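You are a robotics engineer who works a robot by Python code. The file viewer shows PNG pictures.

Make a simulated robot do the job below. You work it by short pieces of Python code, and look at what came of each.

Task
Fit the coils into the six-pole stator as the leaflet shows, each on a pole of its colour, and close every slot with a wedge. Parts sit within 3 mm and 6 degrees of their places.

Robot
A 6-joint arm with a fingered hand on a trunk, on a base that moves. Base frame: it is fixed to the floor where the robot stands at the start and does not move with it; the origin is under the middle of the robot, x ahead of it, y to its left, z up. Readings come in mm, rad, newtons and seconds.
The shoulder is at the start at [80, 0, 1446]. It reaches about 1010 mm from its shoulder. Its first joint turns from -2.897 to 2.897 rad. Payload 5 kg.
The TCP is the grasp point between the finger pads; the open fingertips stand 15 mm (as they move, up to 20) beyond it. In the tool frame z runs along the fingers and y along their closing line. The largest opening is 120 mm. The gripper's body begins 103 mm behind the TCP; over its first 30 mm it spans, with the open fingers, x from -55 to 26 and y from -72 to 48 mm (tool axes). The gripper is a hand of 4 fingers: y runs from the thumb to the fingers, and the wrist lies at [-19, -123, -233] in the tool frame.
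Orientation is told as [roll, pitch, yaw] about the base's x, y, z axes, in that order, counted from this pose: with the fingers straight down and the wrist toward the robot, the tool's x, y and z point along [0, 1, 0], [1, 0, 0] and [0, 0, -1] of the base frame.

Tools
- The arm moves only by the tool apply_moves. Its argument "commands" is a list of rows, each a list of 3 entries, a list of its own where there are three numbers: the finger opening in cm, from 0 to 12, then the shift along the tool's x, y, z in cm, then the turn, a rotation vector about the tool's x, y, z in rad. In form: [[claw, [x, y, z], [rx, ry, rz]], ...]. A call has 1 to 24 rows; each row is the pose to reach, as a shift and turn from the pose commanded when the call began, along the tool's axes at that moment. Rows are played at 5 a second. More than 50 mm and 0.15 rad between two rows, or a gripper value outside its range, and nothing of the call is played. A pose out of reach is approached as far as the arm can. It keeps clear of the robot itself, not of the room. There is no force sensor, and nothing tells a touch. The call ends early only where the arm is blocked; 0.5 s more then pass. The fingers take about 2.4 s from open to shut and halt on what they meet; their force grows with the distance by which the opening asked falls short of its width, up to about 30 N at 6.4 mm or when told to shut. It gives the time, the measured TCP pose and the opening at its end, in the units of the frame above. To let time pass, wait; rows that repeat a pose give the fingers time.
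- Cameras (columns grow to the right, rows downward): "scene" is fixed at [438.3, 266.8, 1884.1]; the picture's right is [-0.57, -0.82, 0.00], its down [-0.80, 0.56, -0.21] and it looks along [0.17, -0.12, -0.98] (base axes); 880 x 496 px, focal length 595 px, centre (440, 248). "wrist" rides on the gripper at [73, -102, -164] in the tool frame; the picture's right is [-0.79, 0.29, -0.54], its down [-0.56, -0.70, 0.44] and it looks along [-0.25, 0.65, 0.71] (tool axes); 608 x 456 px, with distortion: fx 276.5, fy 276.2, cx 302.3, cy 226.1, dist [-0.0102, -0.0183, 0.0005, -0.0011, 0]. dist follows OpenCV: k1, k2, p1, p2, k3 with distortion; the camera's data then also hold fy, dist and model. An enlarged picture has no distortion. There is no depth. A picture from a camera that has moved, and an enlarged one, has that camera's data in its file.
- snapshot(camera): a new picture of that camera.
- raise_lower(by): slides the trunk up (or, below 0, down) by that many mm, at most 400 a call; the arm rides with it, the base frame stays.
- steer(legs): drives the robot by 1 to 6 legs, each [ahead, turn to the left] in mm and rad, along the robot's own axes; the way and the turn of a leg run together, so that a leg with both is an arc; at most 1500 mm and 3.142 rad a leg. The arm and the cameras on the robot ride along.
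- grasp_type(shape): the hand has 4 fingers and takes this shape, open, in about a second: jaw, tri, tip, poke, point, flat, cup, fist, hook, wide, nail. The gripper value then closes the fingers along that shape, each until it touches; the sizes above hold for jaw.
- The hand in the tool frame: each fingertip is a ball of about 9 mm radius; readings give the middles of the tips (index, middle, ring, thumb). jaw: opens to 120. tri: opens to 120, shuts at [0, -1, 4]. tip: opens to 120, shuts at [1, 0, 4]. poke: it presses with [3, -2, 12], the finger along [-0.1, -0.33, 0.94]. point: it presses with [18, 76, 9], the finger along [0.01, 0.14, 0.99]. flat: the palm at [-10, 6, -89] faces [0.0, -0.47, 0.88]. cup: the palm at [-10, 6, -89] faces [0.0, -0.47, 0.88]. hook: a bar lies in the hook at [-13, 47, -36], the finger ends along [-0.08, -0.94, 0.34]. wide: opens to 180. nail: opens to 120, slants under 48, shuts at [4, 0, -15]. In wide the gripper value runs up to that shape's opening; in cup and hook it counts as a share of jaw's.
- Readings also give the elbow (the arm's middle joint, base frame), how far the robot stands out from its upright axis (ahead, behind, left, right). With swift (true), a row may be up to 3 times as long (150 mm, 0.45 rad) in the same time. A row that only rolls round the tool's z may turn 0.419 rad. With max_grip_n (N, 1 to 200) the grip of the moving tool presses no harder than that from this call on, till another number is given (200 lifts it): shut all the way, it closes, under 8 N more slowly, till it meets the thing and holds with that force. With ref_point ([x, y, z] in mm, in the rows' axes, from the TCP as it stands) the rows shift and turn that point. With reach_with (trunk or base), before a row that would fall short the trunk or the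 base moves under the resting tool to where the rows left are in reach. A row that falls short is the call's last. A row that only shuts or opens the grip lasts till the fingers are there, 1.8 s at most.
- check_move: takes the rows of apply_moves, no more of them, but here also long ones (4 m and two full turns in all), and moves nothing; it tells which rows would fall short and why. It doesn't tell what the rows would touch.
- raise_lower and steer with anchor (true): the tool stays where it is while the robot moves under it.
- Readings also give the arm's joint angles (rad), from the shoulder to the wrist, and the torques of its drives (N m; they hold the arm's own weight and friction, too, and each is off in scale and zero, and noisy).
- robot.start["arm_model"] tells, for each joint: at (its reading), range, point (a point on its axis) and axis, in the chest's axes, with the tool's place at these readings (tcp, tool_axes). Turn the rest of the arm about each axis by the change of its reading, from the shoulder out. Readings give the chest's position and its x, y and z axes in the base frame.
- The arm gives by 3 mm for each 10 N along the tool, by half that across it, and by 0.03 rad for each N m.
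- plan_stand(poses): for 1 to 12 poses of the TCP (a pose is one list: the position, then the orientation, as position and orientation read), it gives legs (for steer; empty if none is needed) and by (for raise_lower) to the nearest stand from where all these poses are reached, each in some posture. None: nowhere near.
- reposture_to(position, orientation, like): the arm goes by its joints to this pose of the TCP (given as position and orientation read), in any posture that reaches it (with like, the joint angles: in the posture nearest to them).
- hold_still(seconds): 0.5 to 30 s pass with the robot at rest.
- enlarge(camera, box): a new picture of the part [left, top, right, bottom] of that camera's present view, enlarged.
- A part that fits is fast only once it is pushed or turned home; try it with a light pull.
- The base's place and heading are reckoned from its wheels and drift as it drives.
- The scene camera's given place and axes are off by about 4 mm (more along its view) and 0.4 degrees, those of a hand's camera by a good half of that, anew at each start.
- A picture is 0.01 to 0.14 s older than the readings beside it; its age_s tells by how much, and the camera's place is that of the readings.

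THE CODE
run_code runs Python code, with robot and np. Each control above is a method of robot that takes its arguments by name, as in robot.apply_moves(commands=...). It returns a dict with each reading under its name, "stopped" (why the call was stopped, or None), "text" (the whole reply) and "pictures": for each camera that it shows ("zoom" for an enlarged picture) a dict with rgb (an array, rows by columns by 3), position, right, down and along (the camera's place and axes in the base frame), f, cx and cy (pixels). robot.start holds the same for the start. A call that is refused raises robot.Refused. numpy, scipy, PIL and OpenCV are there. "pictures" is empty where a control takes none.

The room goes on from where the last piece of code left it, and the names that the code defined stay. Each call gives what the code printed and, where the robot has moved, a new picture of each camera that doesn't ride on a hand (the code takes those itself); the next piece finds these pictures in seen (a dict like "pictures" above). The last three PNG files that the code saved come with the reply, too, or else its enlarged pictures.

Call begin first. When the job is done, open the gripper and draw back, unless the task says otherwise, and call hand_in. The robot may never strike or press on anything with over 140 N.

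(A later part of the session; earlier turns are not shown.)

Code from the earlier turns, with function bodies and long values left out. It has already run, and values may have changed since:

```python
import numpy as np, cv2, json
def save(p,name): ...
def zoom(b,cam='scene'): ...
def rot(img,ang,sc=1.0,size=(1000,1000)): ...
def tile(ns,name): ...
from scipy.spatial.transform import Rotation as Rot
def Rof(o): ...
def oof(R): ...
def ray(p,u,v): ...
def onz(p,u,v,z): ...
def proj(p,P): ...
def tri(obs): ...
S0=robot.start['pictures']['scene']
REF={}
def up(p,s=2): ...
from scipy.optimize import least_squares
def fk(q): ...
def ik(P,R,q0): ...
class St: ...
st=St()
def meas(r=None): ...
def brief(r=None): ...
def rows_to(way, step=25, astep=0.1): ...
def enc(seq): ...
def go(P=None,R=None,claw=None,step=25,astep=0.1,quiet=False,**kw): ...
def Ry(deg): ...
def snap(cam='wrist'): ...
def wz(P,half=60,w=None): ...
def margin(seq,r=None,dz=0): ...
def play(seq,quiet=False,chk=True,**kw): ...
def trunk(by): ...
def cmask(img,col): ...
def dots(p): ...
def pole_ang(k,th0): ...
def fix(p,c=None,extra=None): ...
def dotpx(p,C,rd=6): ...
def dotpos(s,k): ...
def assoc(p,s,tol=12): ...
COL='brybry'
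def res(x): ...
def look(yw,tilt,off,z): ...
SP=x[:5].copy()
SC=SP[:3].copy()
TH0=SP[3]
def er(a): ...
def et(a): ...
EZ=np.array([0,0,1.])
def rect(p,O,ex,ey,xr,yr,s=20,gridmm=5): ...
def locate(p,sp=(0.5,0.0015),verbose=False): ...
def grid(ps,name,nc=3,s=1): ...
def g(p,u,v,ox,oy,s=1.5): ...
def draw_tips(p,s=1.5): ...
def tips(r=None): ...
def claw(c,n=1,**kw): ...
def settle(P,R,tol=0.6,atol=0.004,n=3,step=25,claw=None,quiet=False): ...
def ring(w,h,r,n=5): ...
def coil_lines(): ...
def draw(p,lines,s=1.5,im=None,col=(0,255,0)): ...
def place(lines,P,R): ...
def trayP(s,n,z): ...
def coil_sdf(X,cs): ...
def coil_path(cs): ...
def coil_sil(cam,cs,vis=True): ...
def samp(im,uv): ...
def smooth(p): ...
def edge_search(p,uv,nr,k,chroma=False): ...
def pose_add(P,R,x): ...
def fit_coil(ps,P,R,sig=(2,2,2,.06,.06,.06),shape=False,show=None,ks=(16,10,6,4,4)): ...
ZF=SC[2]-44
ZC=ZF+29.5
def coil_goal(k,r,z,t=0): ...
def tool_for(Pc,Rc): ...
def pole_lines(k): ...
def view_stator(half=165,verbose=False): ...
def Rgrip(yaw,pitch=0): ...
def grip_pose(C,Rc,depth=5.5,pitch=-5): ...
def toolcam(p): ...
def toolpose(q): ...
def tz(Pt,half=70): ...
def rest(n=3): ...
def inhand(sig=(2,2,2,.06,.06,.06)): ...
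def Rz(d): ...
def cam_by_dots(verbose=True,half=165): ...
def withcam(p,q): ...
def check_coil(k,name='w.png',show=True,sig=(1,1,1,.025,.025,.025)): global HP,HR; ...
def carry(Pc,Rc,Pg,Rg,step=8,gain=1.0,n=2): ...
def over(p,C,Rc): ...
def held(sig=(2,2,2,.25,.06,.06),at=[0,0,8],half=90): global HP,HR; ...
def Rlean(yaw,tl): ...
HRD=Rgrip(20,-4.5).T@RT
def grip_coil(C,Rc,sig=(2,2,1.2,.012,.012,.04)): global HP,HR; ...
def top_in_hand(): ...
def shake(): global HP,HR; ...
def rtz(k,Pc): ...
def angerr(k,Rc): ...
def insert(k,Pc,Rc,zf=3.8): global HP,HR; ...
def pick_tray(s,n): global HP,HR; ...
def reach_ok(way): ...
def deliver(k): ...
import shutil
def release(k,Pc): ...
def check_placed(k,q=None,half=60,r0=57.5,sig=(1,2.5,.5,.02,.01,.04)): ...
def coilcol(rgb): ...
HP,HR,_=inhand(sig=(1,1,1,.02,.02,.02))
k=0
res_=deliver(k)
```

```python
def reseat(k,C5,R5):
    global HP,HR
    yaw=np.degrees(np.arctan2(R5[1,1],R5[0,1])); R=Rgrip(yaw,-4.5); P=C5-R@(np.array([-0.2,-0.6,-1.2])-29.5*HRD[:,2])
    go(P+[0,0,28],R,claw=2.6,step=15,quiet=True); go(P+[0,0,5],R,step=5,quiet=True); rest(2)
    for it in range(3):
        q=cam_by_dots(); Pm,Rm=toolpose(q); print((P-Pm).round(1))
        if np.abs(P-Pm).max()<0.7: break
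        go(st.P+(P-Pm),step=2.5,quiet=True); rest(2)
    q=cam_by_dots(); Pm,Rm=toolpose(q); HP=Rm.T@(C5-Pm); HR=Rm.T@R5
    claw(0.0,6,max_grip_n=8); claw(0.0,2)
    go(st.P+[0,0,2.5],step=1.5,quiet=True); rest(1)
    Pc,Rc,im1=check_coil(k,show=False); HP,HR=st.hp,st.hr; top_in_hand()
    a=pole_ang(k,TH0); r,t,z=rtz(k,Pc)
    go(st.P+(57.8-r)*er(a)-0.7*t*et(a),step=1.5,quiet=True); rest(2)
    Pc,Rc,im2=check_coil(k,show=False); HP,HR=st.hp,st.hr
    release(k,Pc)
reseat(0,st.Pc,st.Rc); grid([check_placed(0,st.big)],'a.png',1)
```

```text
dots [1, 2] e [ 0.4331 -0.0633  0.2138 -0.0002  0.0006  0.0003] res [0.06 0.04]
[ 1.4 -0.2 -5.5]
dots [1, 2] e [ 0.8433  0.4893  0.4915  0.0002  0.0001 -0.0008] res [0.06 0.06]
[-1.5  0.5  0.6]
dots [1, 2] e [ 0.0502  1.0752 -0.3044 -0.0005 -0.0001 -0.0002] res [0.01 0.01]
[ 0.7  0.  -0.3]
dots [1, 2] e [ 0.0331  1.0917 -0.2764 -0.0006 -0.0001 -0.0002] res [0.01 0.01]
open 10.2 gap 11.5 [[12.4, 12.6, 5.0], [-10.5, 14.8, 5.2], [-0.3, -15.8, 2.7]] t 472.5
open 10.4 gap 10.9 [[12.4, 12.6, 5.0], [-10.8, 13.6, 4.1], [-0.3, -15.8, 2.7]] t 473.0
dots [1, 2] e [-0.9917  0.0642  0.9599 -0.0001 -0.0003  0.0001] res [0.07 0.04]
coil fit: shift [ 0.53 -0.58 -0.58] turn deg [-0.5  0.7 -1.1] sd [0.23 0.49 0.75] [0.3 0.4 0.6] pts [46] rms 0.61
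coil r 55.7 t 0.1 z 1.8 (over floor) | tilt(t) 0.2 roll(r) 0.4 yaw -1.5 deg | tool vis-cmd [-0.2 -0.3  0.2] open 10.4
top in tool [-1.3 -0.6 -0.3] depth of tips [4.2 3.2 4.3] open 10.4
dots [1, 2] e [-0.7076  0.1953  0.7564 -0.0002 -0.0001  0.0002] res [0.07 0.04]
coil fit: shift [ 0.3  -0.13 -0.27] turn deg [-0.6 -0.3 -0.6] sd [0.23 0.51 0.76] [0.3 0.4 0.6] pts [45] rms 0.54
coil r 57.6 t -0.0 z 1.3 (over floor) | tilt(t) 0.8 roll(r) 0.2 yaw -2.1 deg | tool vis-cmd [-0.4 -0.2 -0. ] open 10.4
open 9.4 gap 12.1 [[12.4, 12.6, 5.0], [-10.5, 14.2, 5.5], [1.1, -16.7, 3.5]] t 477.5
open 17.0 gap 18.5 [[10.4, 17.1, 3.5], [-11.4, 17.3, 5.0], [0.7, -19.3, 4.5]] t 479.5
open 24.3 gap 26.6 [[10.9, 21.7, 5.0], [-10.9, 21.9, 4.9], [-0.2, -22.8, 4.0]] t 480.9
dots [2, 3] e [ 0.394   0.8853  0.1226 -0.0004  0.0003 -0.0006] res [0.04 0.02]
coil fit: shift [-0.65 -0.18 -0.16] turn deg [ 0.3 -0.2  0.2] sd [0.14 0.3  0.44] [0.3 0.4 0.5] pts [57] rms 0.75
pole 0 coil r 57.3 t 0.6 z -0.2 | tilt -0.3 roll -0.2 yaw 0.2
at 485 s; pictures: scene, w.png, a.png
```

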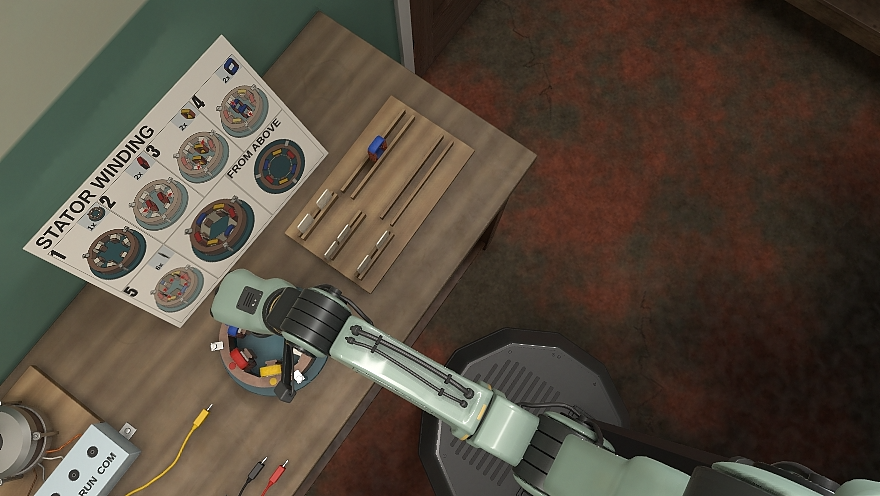

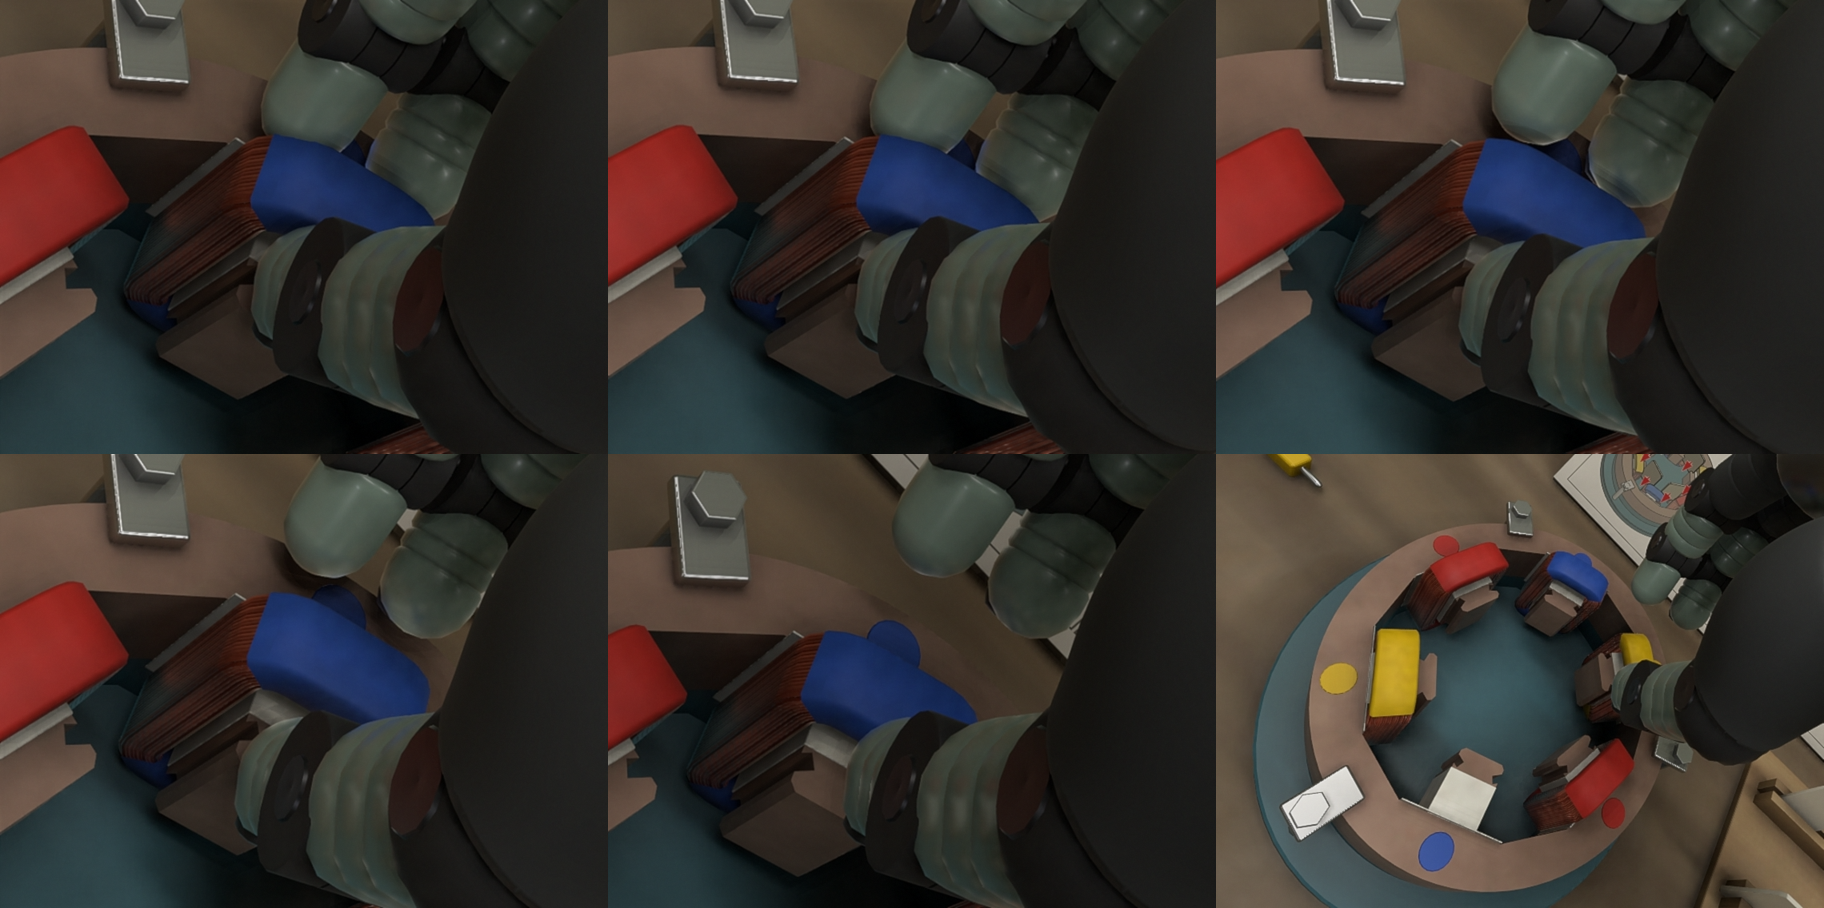

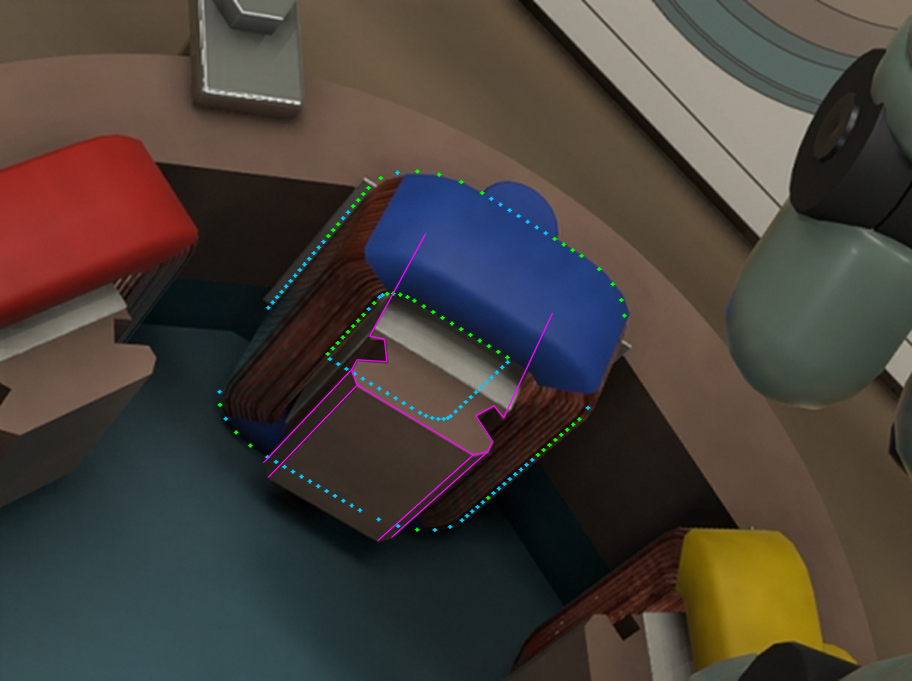

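```python
d=pick_tray(100,103.3)
```

```text
coil fit: shift [ 0.3  -0.55 -0.21] turn deg [ 0.4 -0.  -0.5] sd [0.17 0.33 0.52] [0.3 0.3 0.4] pts [67] rms 0.52
tray s,n 100.30009548747199 102.75096378610527
coil fit: shift [ 1.01  1.59 -0.37] turn deg [ 0.1 -0.1 -0.6] sd [0.2  0.4  0.49] [0.4 0.3 0.5] pts [64] rms 0.64
 head off in tool [ 0.1 -0.7  2.7]
coil fit: shift [1.26 0.39 0.01] turn deg [ 0.1 -0.2 -1.1] sd [0.19 0.35 0.46] [0.3 0.3 0.4] pts [66] rms 0.61
 head off in tool [ 0.  -0.3  0.1]
open 10.6 gap 11.8 [[10.8, 14.9, 6.0], [-10.7, 15.4, 5.3], [0.4, -14.6, 3.0]] t 495.9
open 10.6 gap 11.8 [[10.8, 14.9, 6.0], [-10.7, 15.4, 5.3], [0.4, -14.6, 3.0]] t 496.4
coil fit: shift [-0.06  2.72 -0.16] turn deg [-1.2 -0.3 -0.4] sd [0.22 0.49 0.75] [0.3 0.3 0.5] pts [82] rms 0.68
open 10.6 gap 11.4 [[10.8, 14.9, 6.0], [-10.7, 15.4, 5.3], [0.9, -14.2, 2.8]] t 497.8
top in tool [-0.   1.9 -2.5] depth of tips [7.3 6.7 6.7] open 10.6
coil fit: shift [-0.38  0.05  0.14] turn deg [0.9 0.8 0.7] sd [0.22 0.53 0.78] [0.3 0.3 0.5] pts [80] rms 0.64
open 10.5 gap 11.6 [[10.8, 15.3, 4.0], [-10.7, 15.4, 5.3], [0.9, -14.2, 2.8]] t 500.2
top in tool [-0.   1.5 -2.7] depth of tips [5.7 6.9 6.6] open 10.5
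at 500 s; pictures: scene, w.png
```

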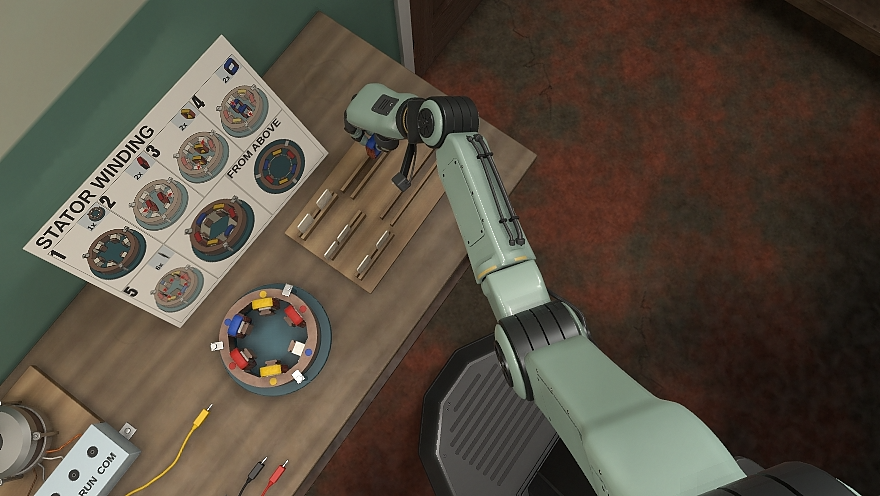

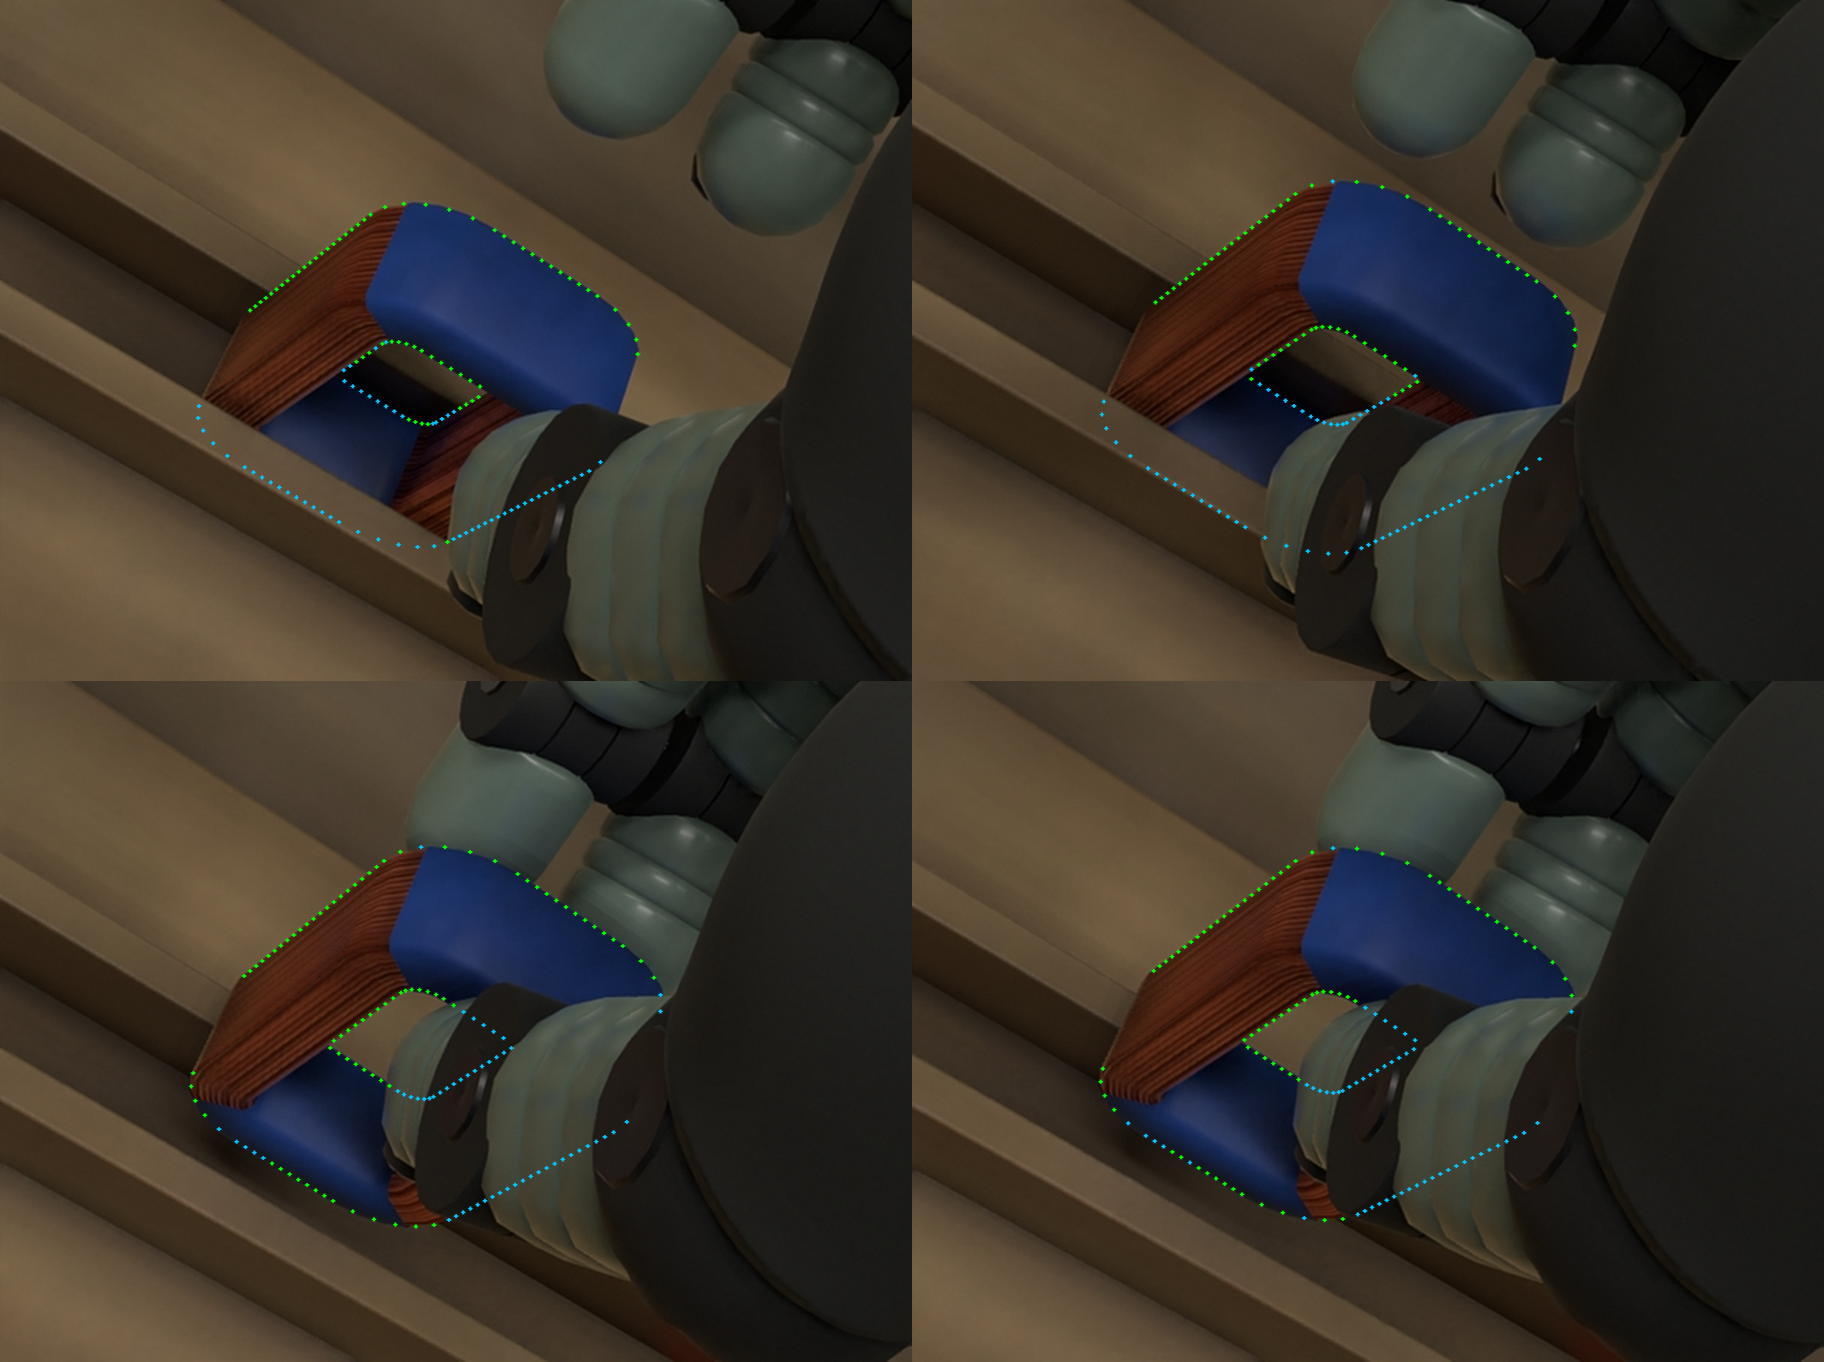

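```python
k=3; res_=deliver(k)
```

```text
open 10.0 gap 11.5 [[10.8, 15.3, 4.0], [-11.1, 14.0, 4.1], [0.0, -14.8, 3.5]] t 505.9
dots [2, 3] e [-0.3065  0.0811 -0.0231 -0.0002 -0.0001  0.0006] res [0.06 0.07]
coil fit: shift [0.15 0.   0.35] turn deg [ 1.9 -1.2 -1. ] sd [0.29 0.43 0.66] [0.2 0.6 0.4] pts [62] rms 0.73
coil r 30.6 t 0.3 z 49.1 (over floor) | tilt(t) 1.9 roll(r) 1.2 yaw -0.9 deg | tool vis-cmd [-1.2 -1.1  0.8] open 9.9
dots [2, 3] e [-0.8627  0.0757  0.5739 -0.0002 -0.0001  0.0012] res [0.12 0.14]
coil fit: shift [0.13 0.03 0.08] turn deg [-0.1  0.3 -0.5] sd [0.3  0.47 0.73] [0.2 0.9 0.6] pts [50] rms 0.77
coil r 27.8 t -1.1 z 3.8 (over floor) | tilt(t) -0.1 roll(r) -0.4 yaw -0.3 deg | tool vis-cmd [-0.5  0.8  0.8] open 10.2
dots [2, 3] e [ 0.1986  0.4603 -0.5211 -0.0005  0.0001  0.0001] res [0.04 0.05]
coil fit: shift [ 0.33 -0.04  0.07] turn deg [-0.3 -0.1 -0.2] sd [0.3  0.5  0.74] [0.3 0.9 0.7] pts [45] rms 0.80
coil r 29.3 t 1.1 z 3.8 (over floor) | tilt(t) -0.3 roll(r) 0.2 yaw -0.5 deg | tool vis-cmd [-0.7 -0.2  0.7] open 10.2
dots [2, 3] e [ 0.5383 -0.4851  0.1471  0.0004  0.0003 -0.0004] res [0.03 0.05]
coil fit: shift [ 0.23  0.07 -0.05] turn deg [ 0.  -0.2 -0.1] sd [0.3  0.51 0.75] [0.3 0.9 0.7] pts [47] rms 0.82
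coil r 29.6 t 0.4 z 4.0 (over floor) | tilt(t) -0.2 roll(r) 0.4 yaw -0.1 deg | tool vis-cmd [-0.3 -0.   1. ] open 10.2
dots [2, 3] e [-0.7812 -0.196   0.0854  0.0001 -0.0004  0.0003] res [0.02 0.04]
coil fit: shift [ 0.02 -0.14  0.23] turn deg [0.5 0.2 1.4] sd [0.27 0.65 0.74] [1.1 0.6 0.7] pts [36] rms 0.45
coil r 38.7 t 0.6 z 4.2 (over floor) | tilt(t) 0.3 roll(r) 0.0 yaw 1.4 deg | tool vis-cmd [-0.6 -0.8  1. ] open 9.6
dots [2] e [-0.2032  0.6228 -0.0695 -0.0004 -0.0002 -0.0001] res [0.02]
coil fit: shift [ 0.27  0.54 -0.17] turn deg [ 0.4 -0.6 -1. ] sd [0.29 0.63 0.76] [1.1 0.8 0.6] pts [43] rms 0.77
coil r 48.4 t 0.3 z 4.5 (over floor) | tilt(t) 0.6 roll(r) 0.8 yaw 0.3 deg | tool vis-cmd [-1.5 -1.   1.8] open 10.0
dots [2] e [-0.4799  0.7218 -0.1154 -0.0005 -0.0004 -0.0001] res [0.03]
coil fit: shift [ 0.23 -0.02 -0.17] turn deg [-0.4 -0.5  0.1] sd [0.33 0.45 0.76] [0.5 0.9 0.7] pts [39] rms 0.78
coil r 56.1 t 0.8 z 4.3 (over floor) | tilt(t) 0.2 roll(r) 1.3 yaw 0.5 deg | tool vis-cmd [-0.  -0.5  2.2] open 10.0
at 517 s; pictures: scene, w.png
```

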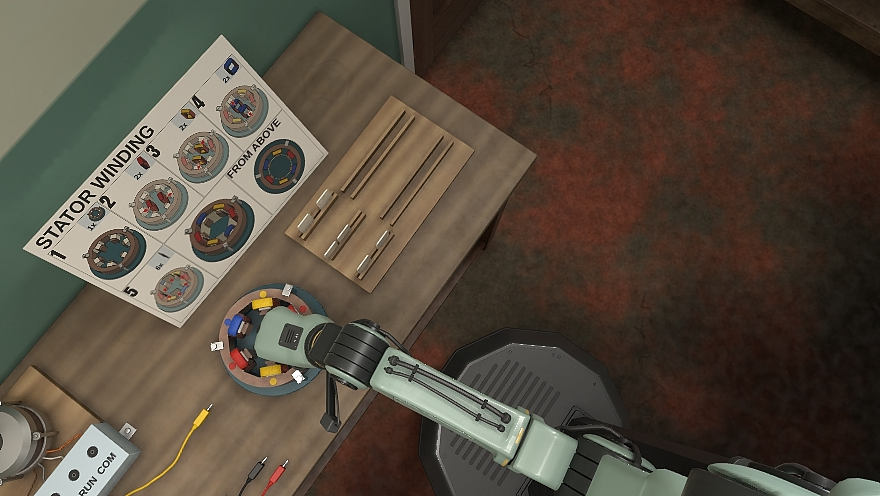

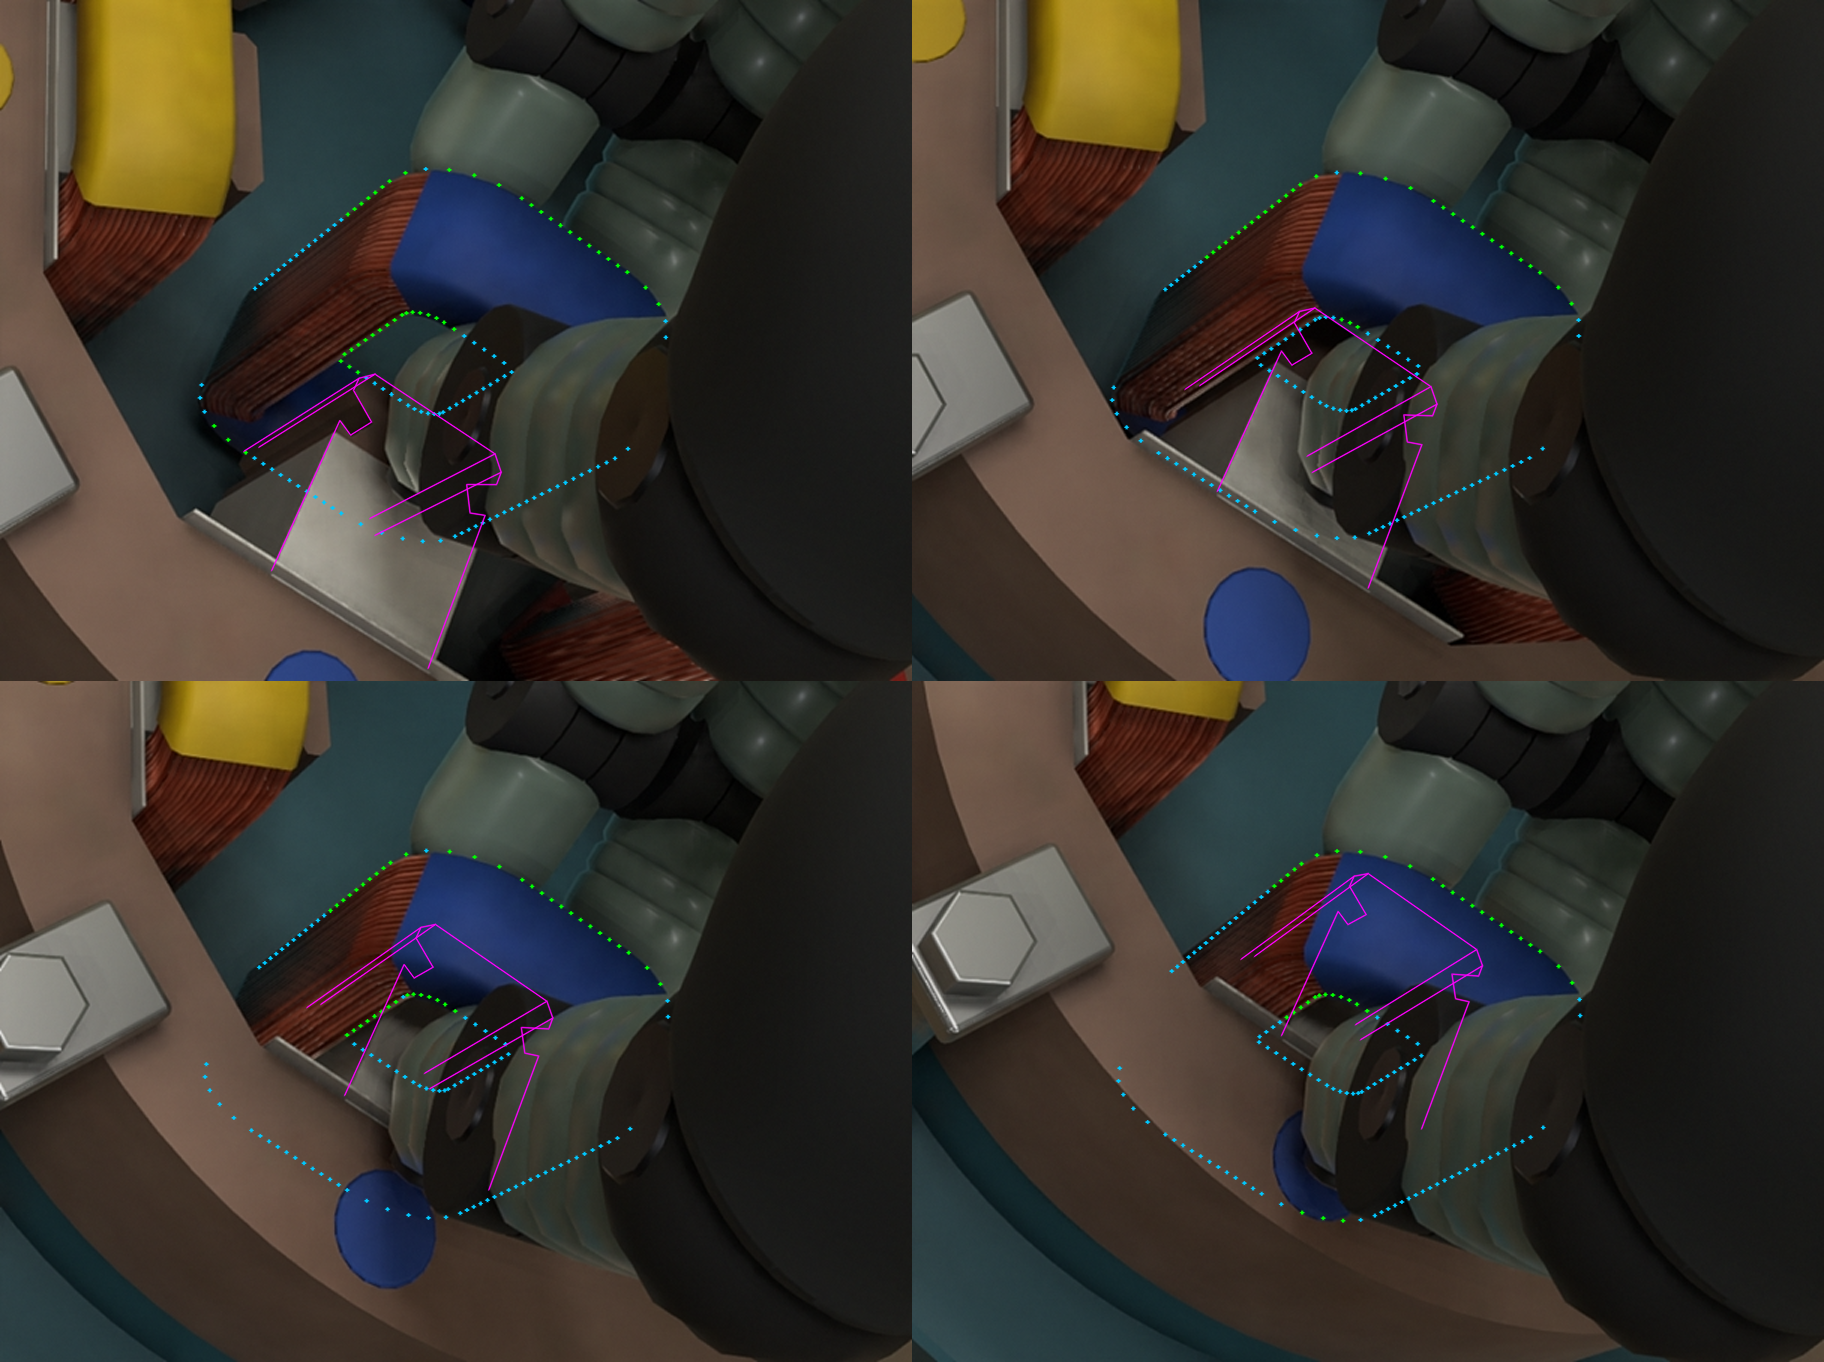

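```python
Pc=res_[0].copy(); Pc[2]=ZC+1.0
release(k,Pc); shutil.copy('w.png','a.png')
go([700,230,950],Ry(20),quiet=True); rest(2)
sA=zoom([268-73,320-41,268+73,320+41]); sB=zoom([268-73,360-41,268+73,360+41])
grid([sA,sB],'b.png',1,1.6)
```

```text
open 9.2 gap 12.1 [[11.0, 15.7, 5.2], [-11.0, 15.7, 4.8], [-0.2, -14.4, 4.4]] t 518.9
open 15.5 gap 18.0 [[11.2, 17.4, 5.1], [-10.5, 19.0, 4.3], [-0.1, -17.8, 4.4]] t 520.9
open 25.9 gap 27.1 [[10.4, 22.0, 5.2], [-11.8, 22.0, 5.5], [0.4, -23.1, 2.8]] t 522.6
dots [4, 2, 3] e [-0.2263  0.1933  0.1556 -0.0005  0.0001  0.0008] res [0.1  0.02 0.05]
at 530 s; pictures: scene, w.png, a.png, b.png
```

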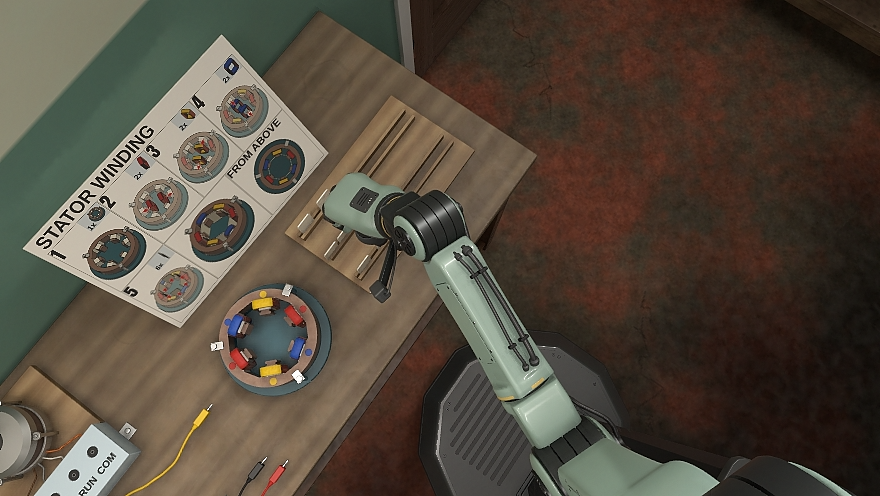

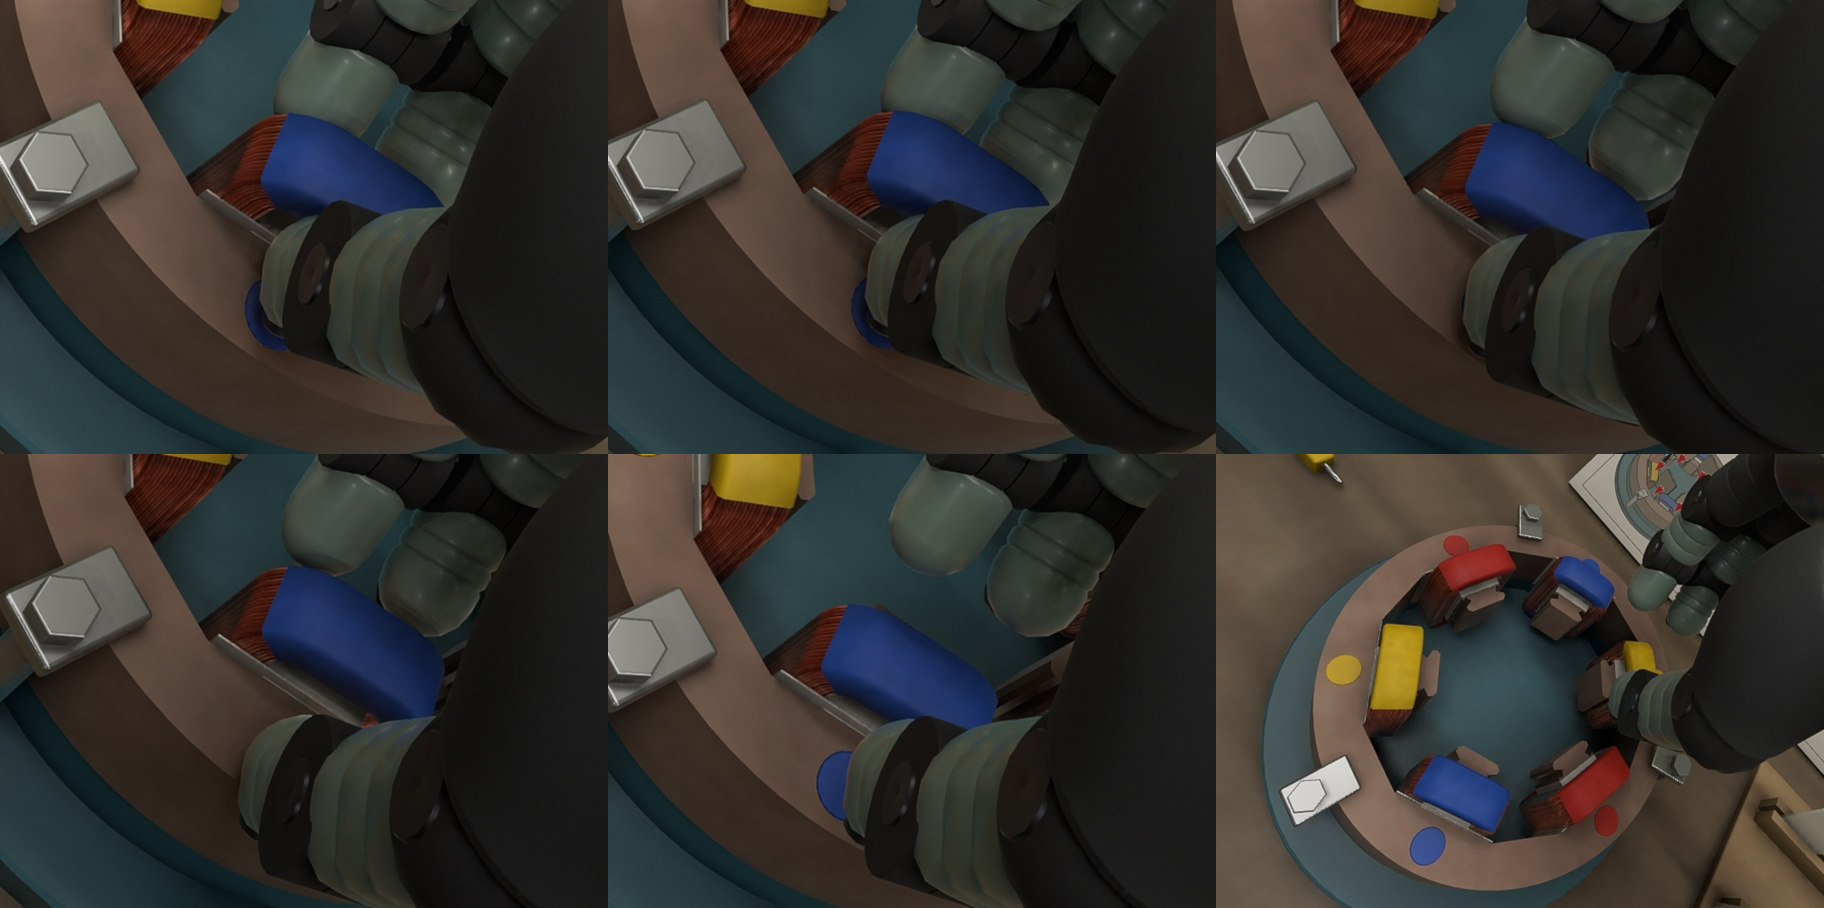

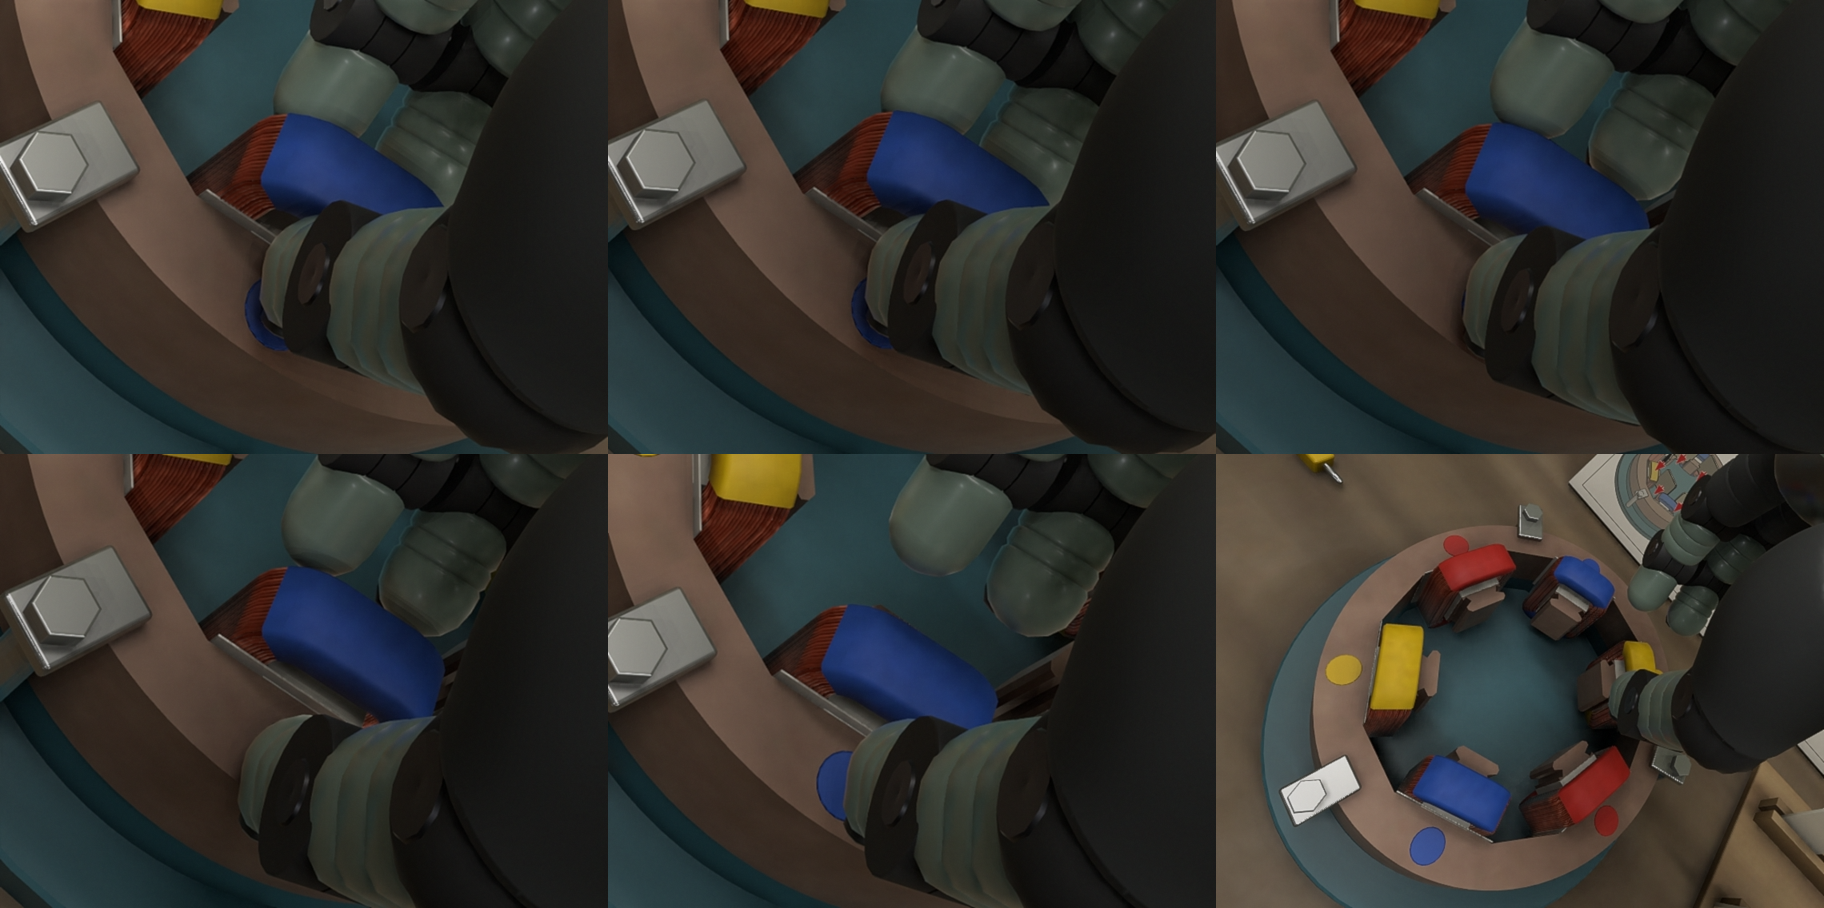

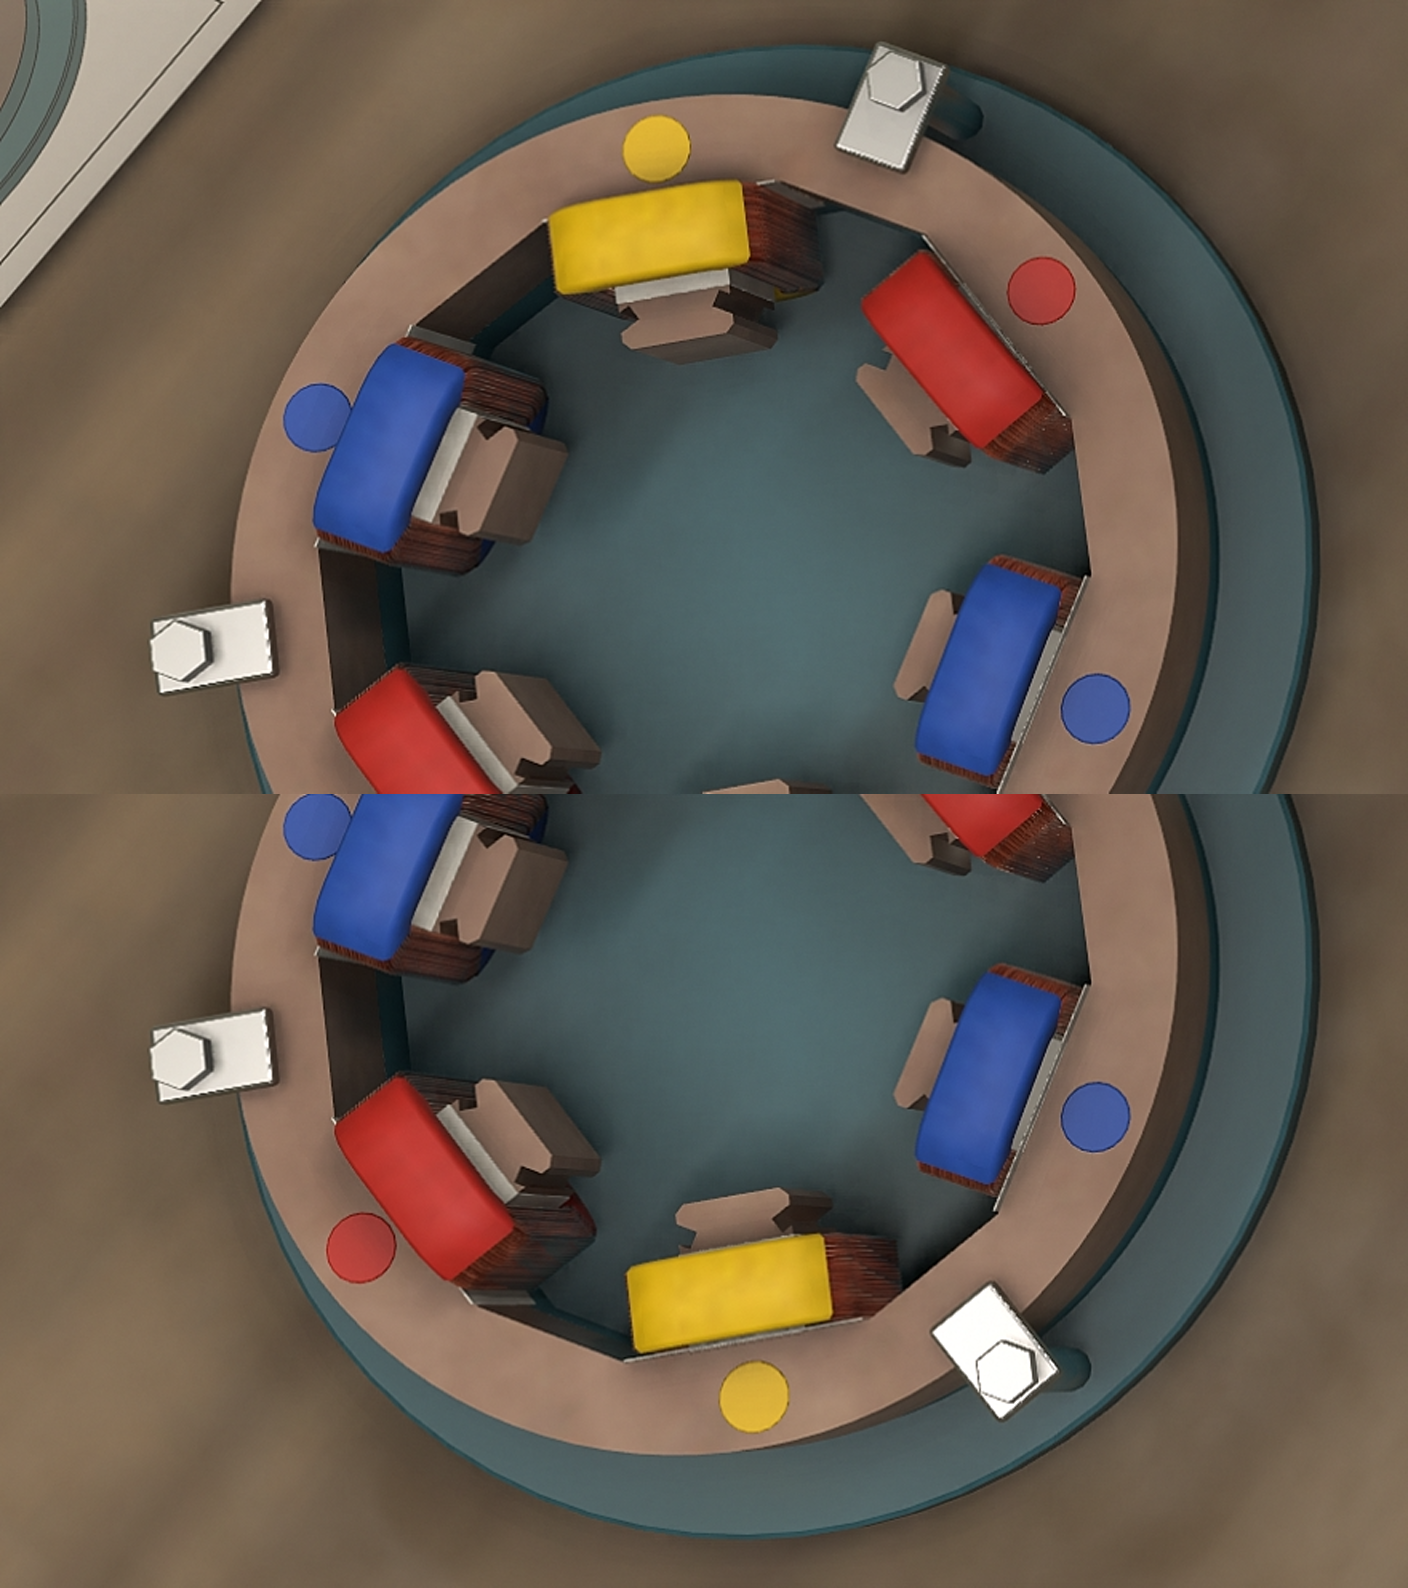

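```python
def fixs(p,c=None):
    c=SCT if c is None else c
    A=np.stack([p['right'],p['down'],p['along']],1); U,_,Vt=np.linalg.svd(A);A=U@Vt
    A=Rot.from_rotvec(c[3:]).as_matrix()@A
    q=dict(p);q.update(position=np.array(p['position'])+c[:3],right=A[:,0],down=A[:,1],along=A[:,2]);return q
sobs=[]
for p in (REF['stA'],REF['stB']):
    for c,u,v,sz in dots(p):
        X=onz(p,u,v,855)+[6,-13,0]
        for kk in range(6):
            if COL[kk]==c and np.linalg.norm(X-dotpos(SP,kk))<10: sobs.append((p,kk,u,v))
rail=[(trayP(0,5.3,824.2),(969,919)),(trayP(0,0,824.2),(937,897)),(trayP(0,28.5,824.2),(815,816)),(trayP(0,23.2,824.2),(846,838))]
def f(c):
    o=[]
    for p,kk,u,v in sobs: o+=list((dotpx(fixs(p,c),dotpos(SP,kk))-[u,v])/.4)
    for X,uv in rail: o+=list((proj(fixs(REF['coilB'],c),X)[0]-(np.array(uv)+.5)/2+.5)/4)
    return np.r_[o,c[:3]/15,c[3:5]/.007,c[5]/.03]
s=least_squares(f,np.zeros(6),x_scale='jac'); SCT=s.x; print(len(sobs),SCT.round(4),(s.fun).round(1))
def heads(name='a.png'):
    ims=[]
    for kk in range(6):
        a=pole_ang(kk,TH0); c=proj(fixs(S0),SC+55*er(a)+12*EZ)[0]
        p=fixs(zoom([c[0]-73,c[1]-41,c[0]+73,c[1]+41]))
        im=rect(p,SC*[1,1,0]+(ZF+57.5)*EZ,-et(a),er(a),(-25,25),(36,72),12,0)
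        cv2.rectangle(im,(round((25-19)*12),round((72-65)*12)),(round((25+19)*12),round((72-51)*12)),(0,255,0),1)
        ims.append(im)
    grid(ims,name,3)
heads()
```

```text
6 [ 3.8228 -3.9872  1.301  -0.0053 -0.0002 -0.0112] [ 0.2  0.3  0.5  0.   0.   0.1 -0.1 -0.1 -0.2  0.  -0.1 -0.  -4.1 -3.1  3.4  2.1 -0.3 -0.7 -0.7 -1.   0.3 -0.3  0.1 -0.8 -0.  -0.4]
at 530 s; pictures: a.png
```

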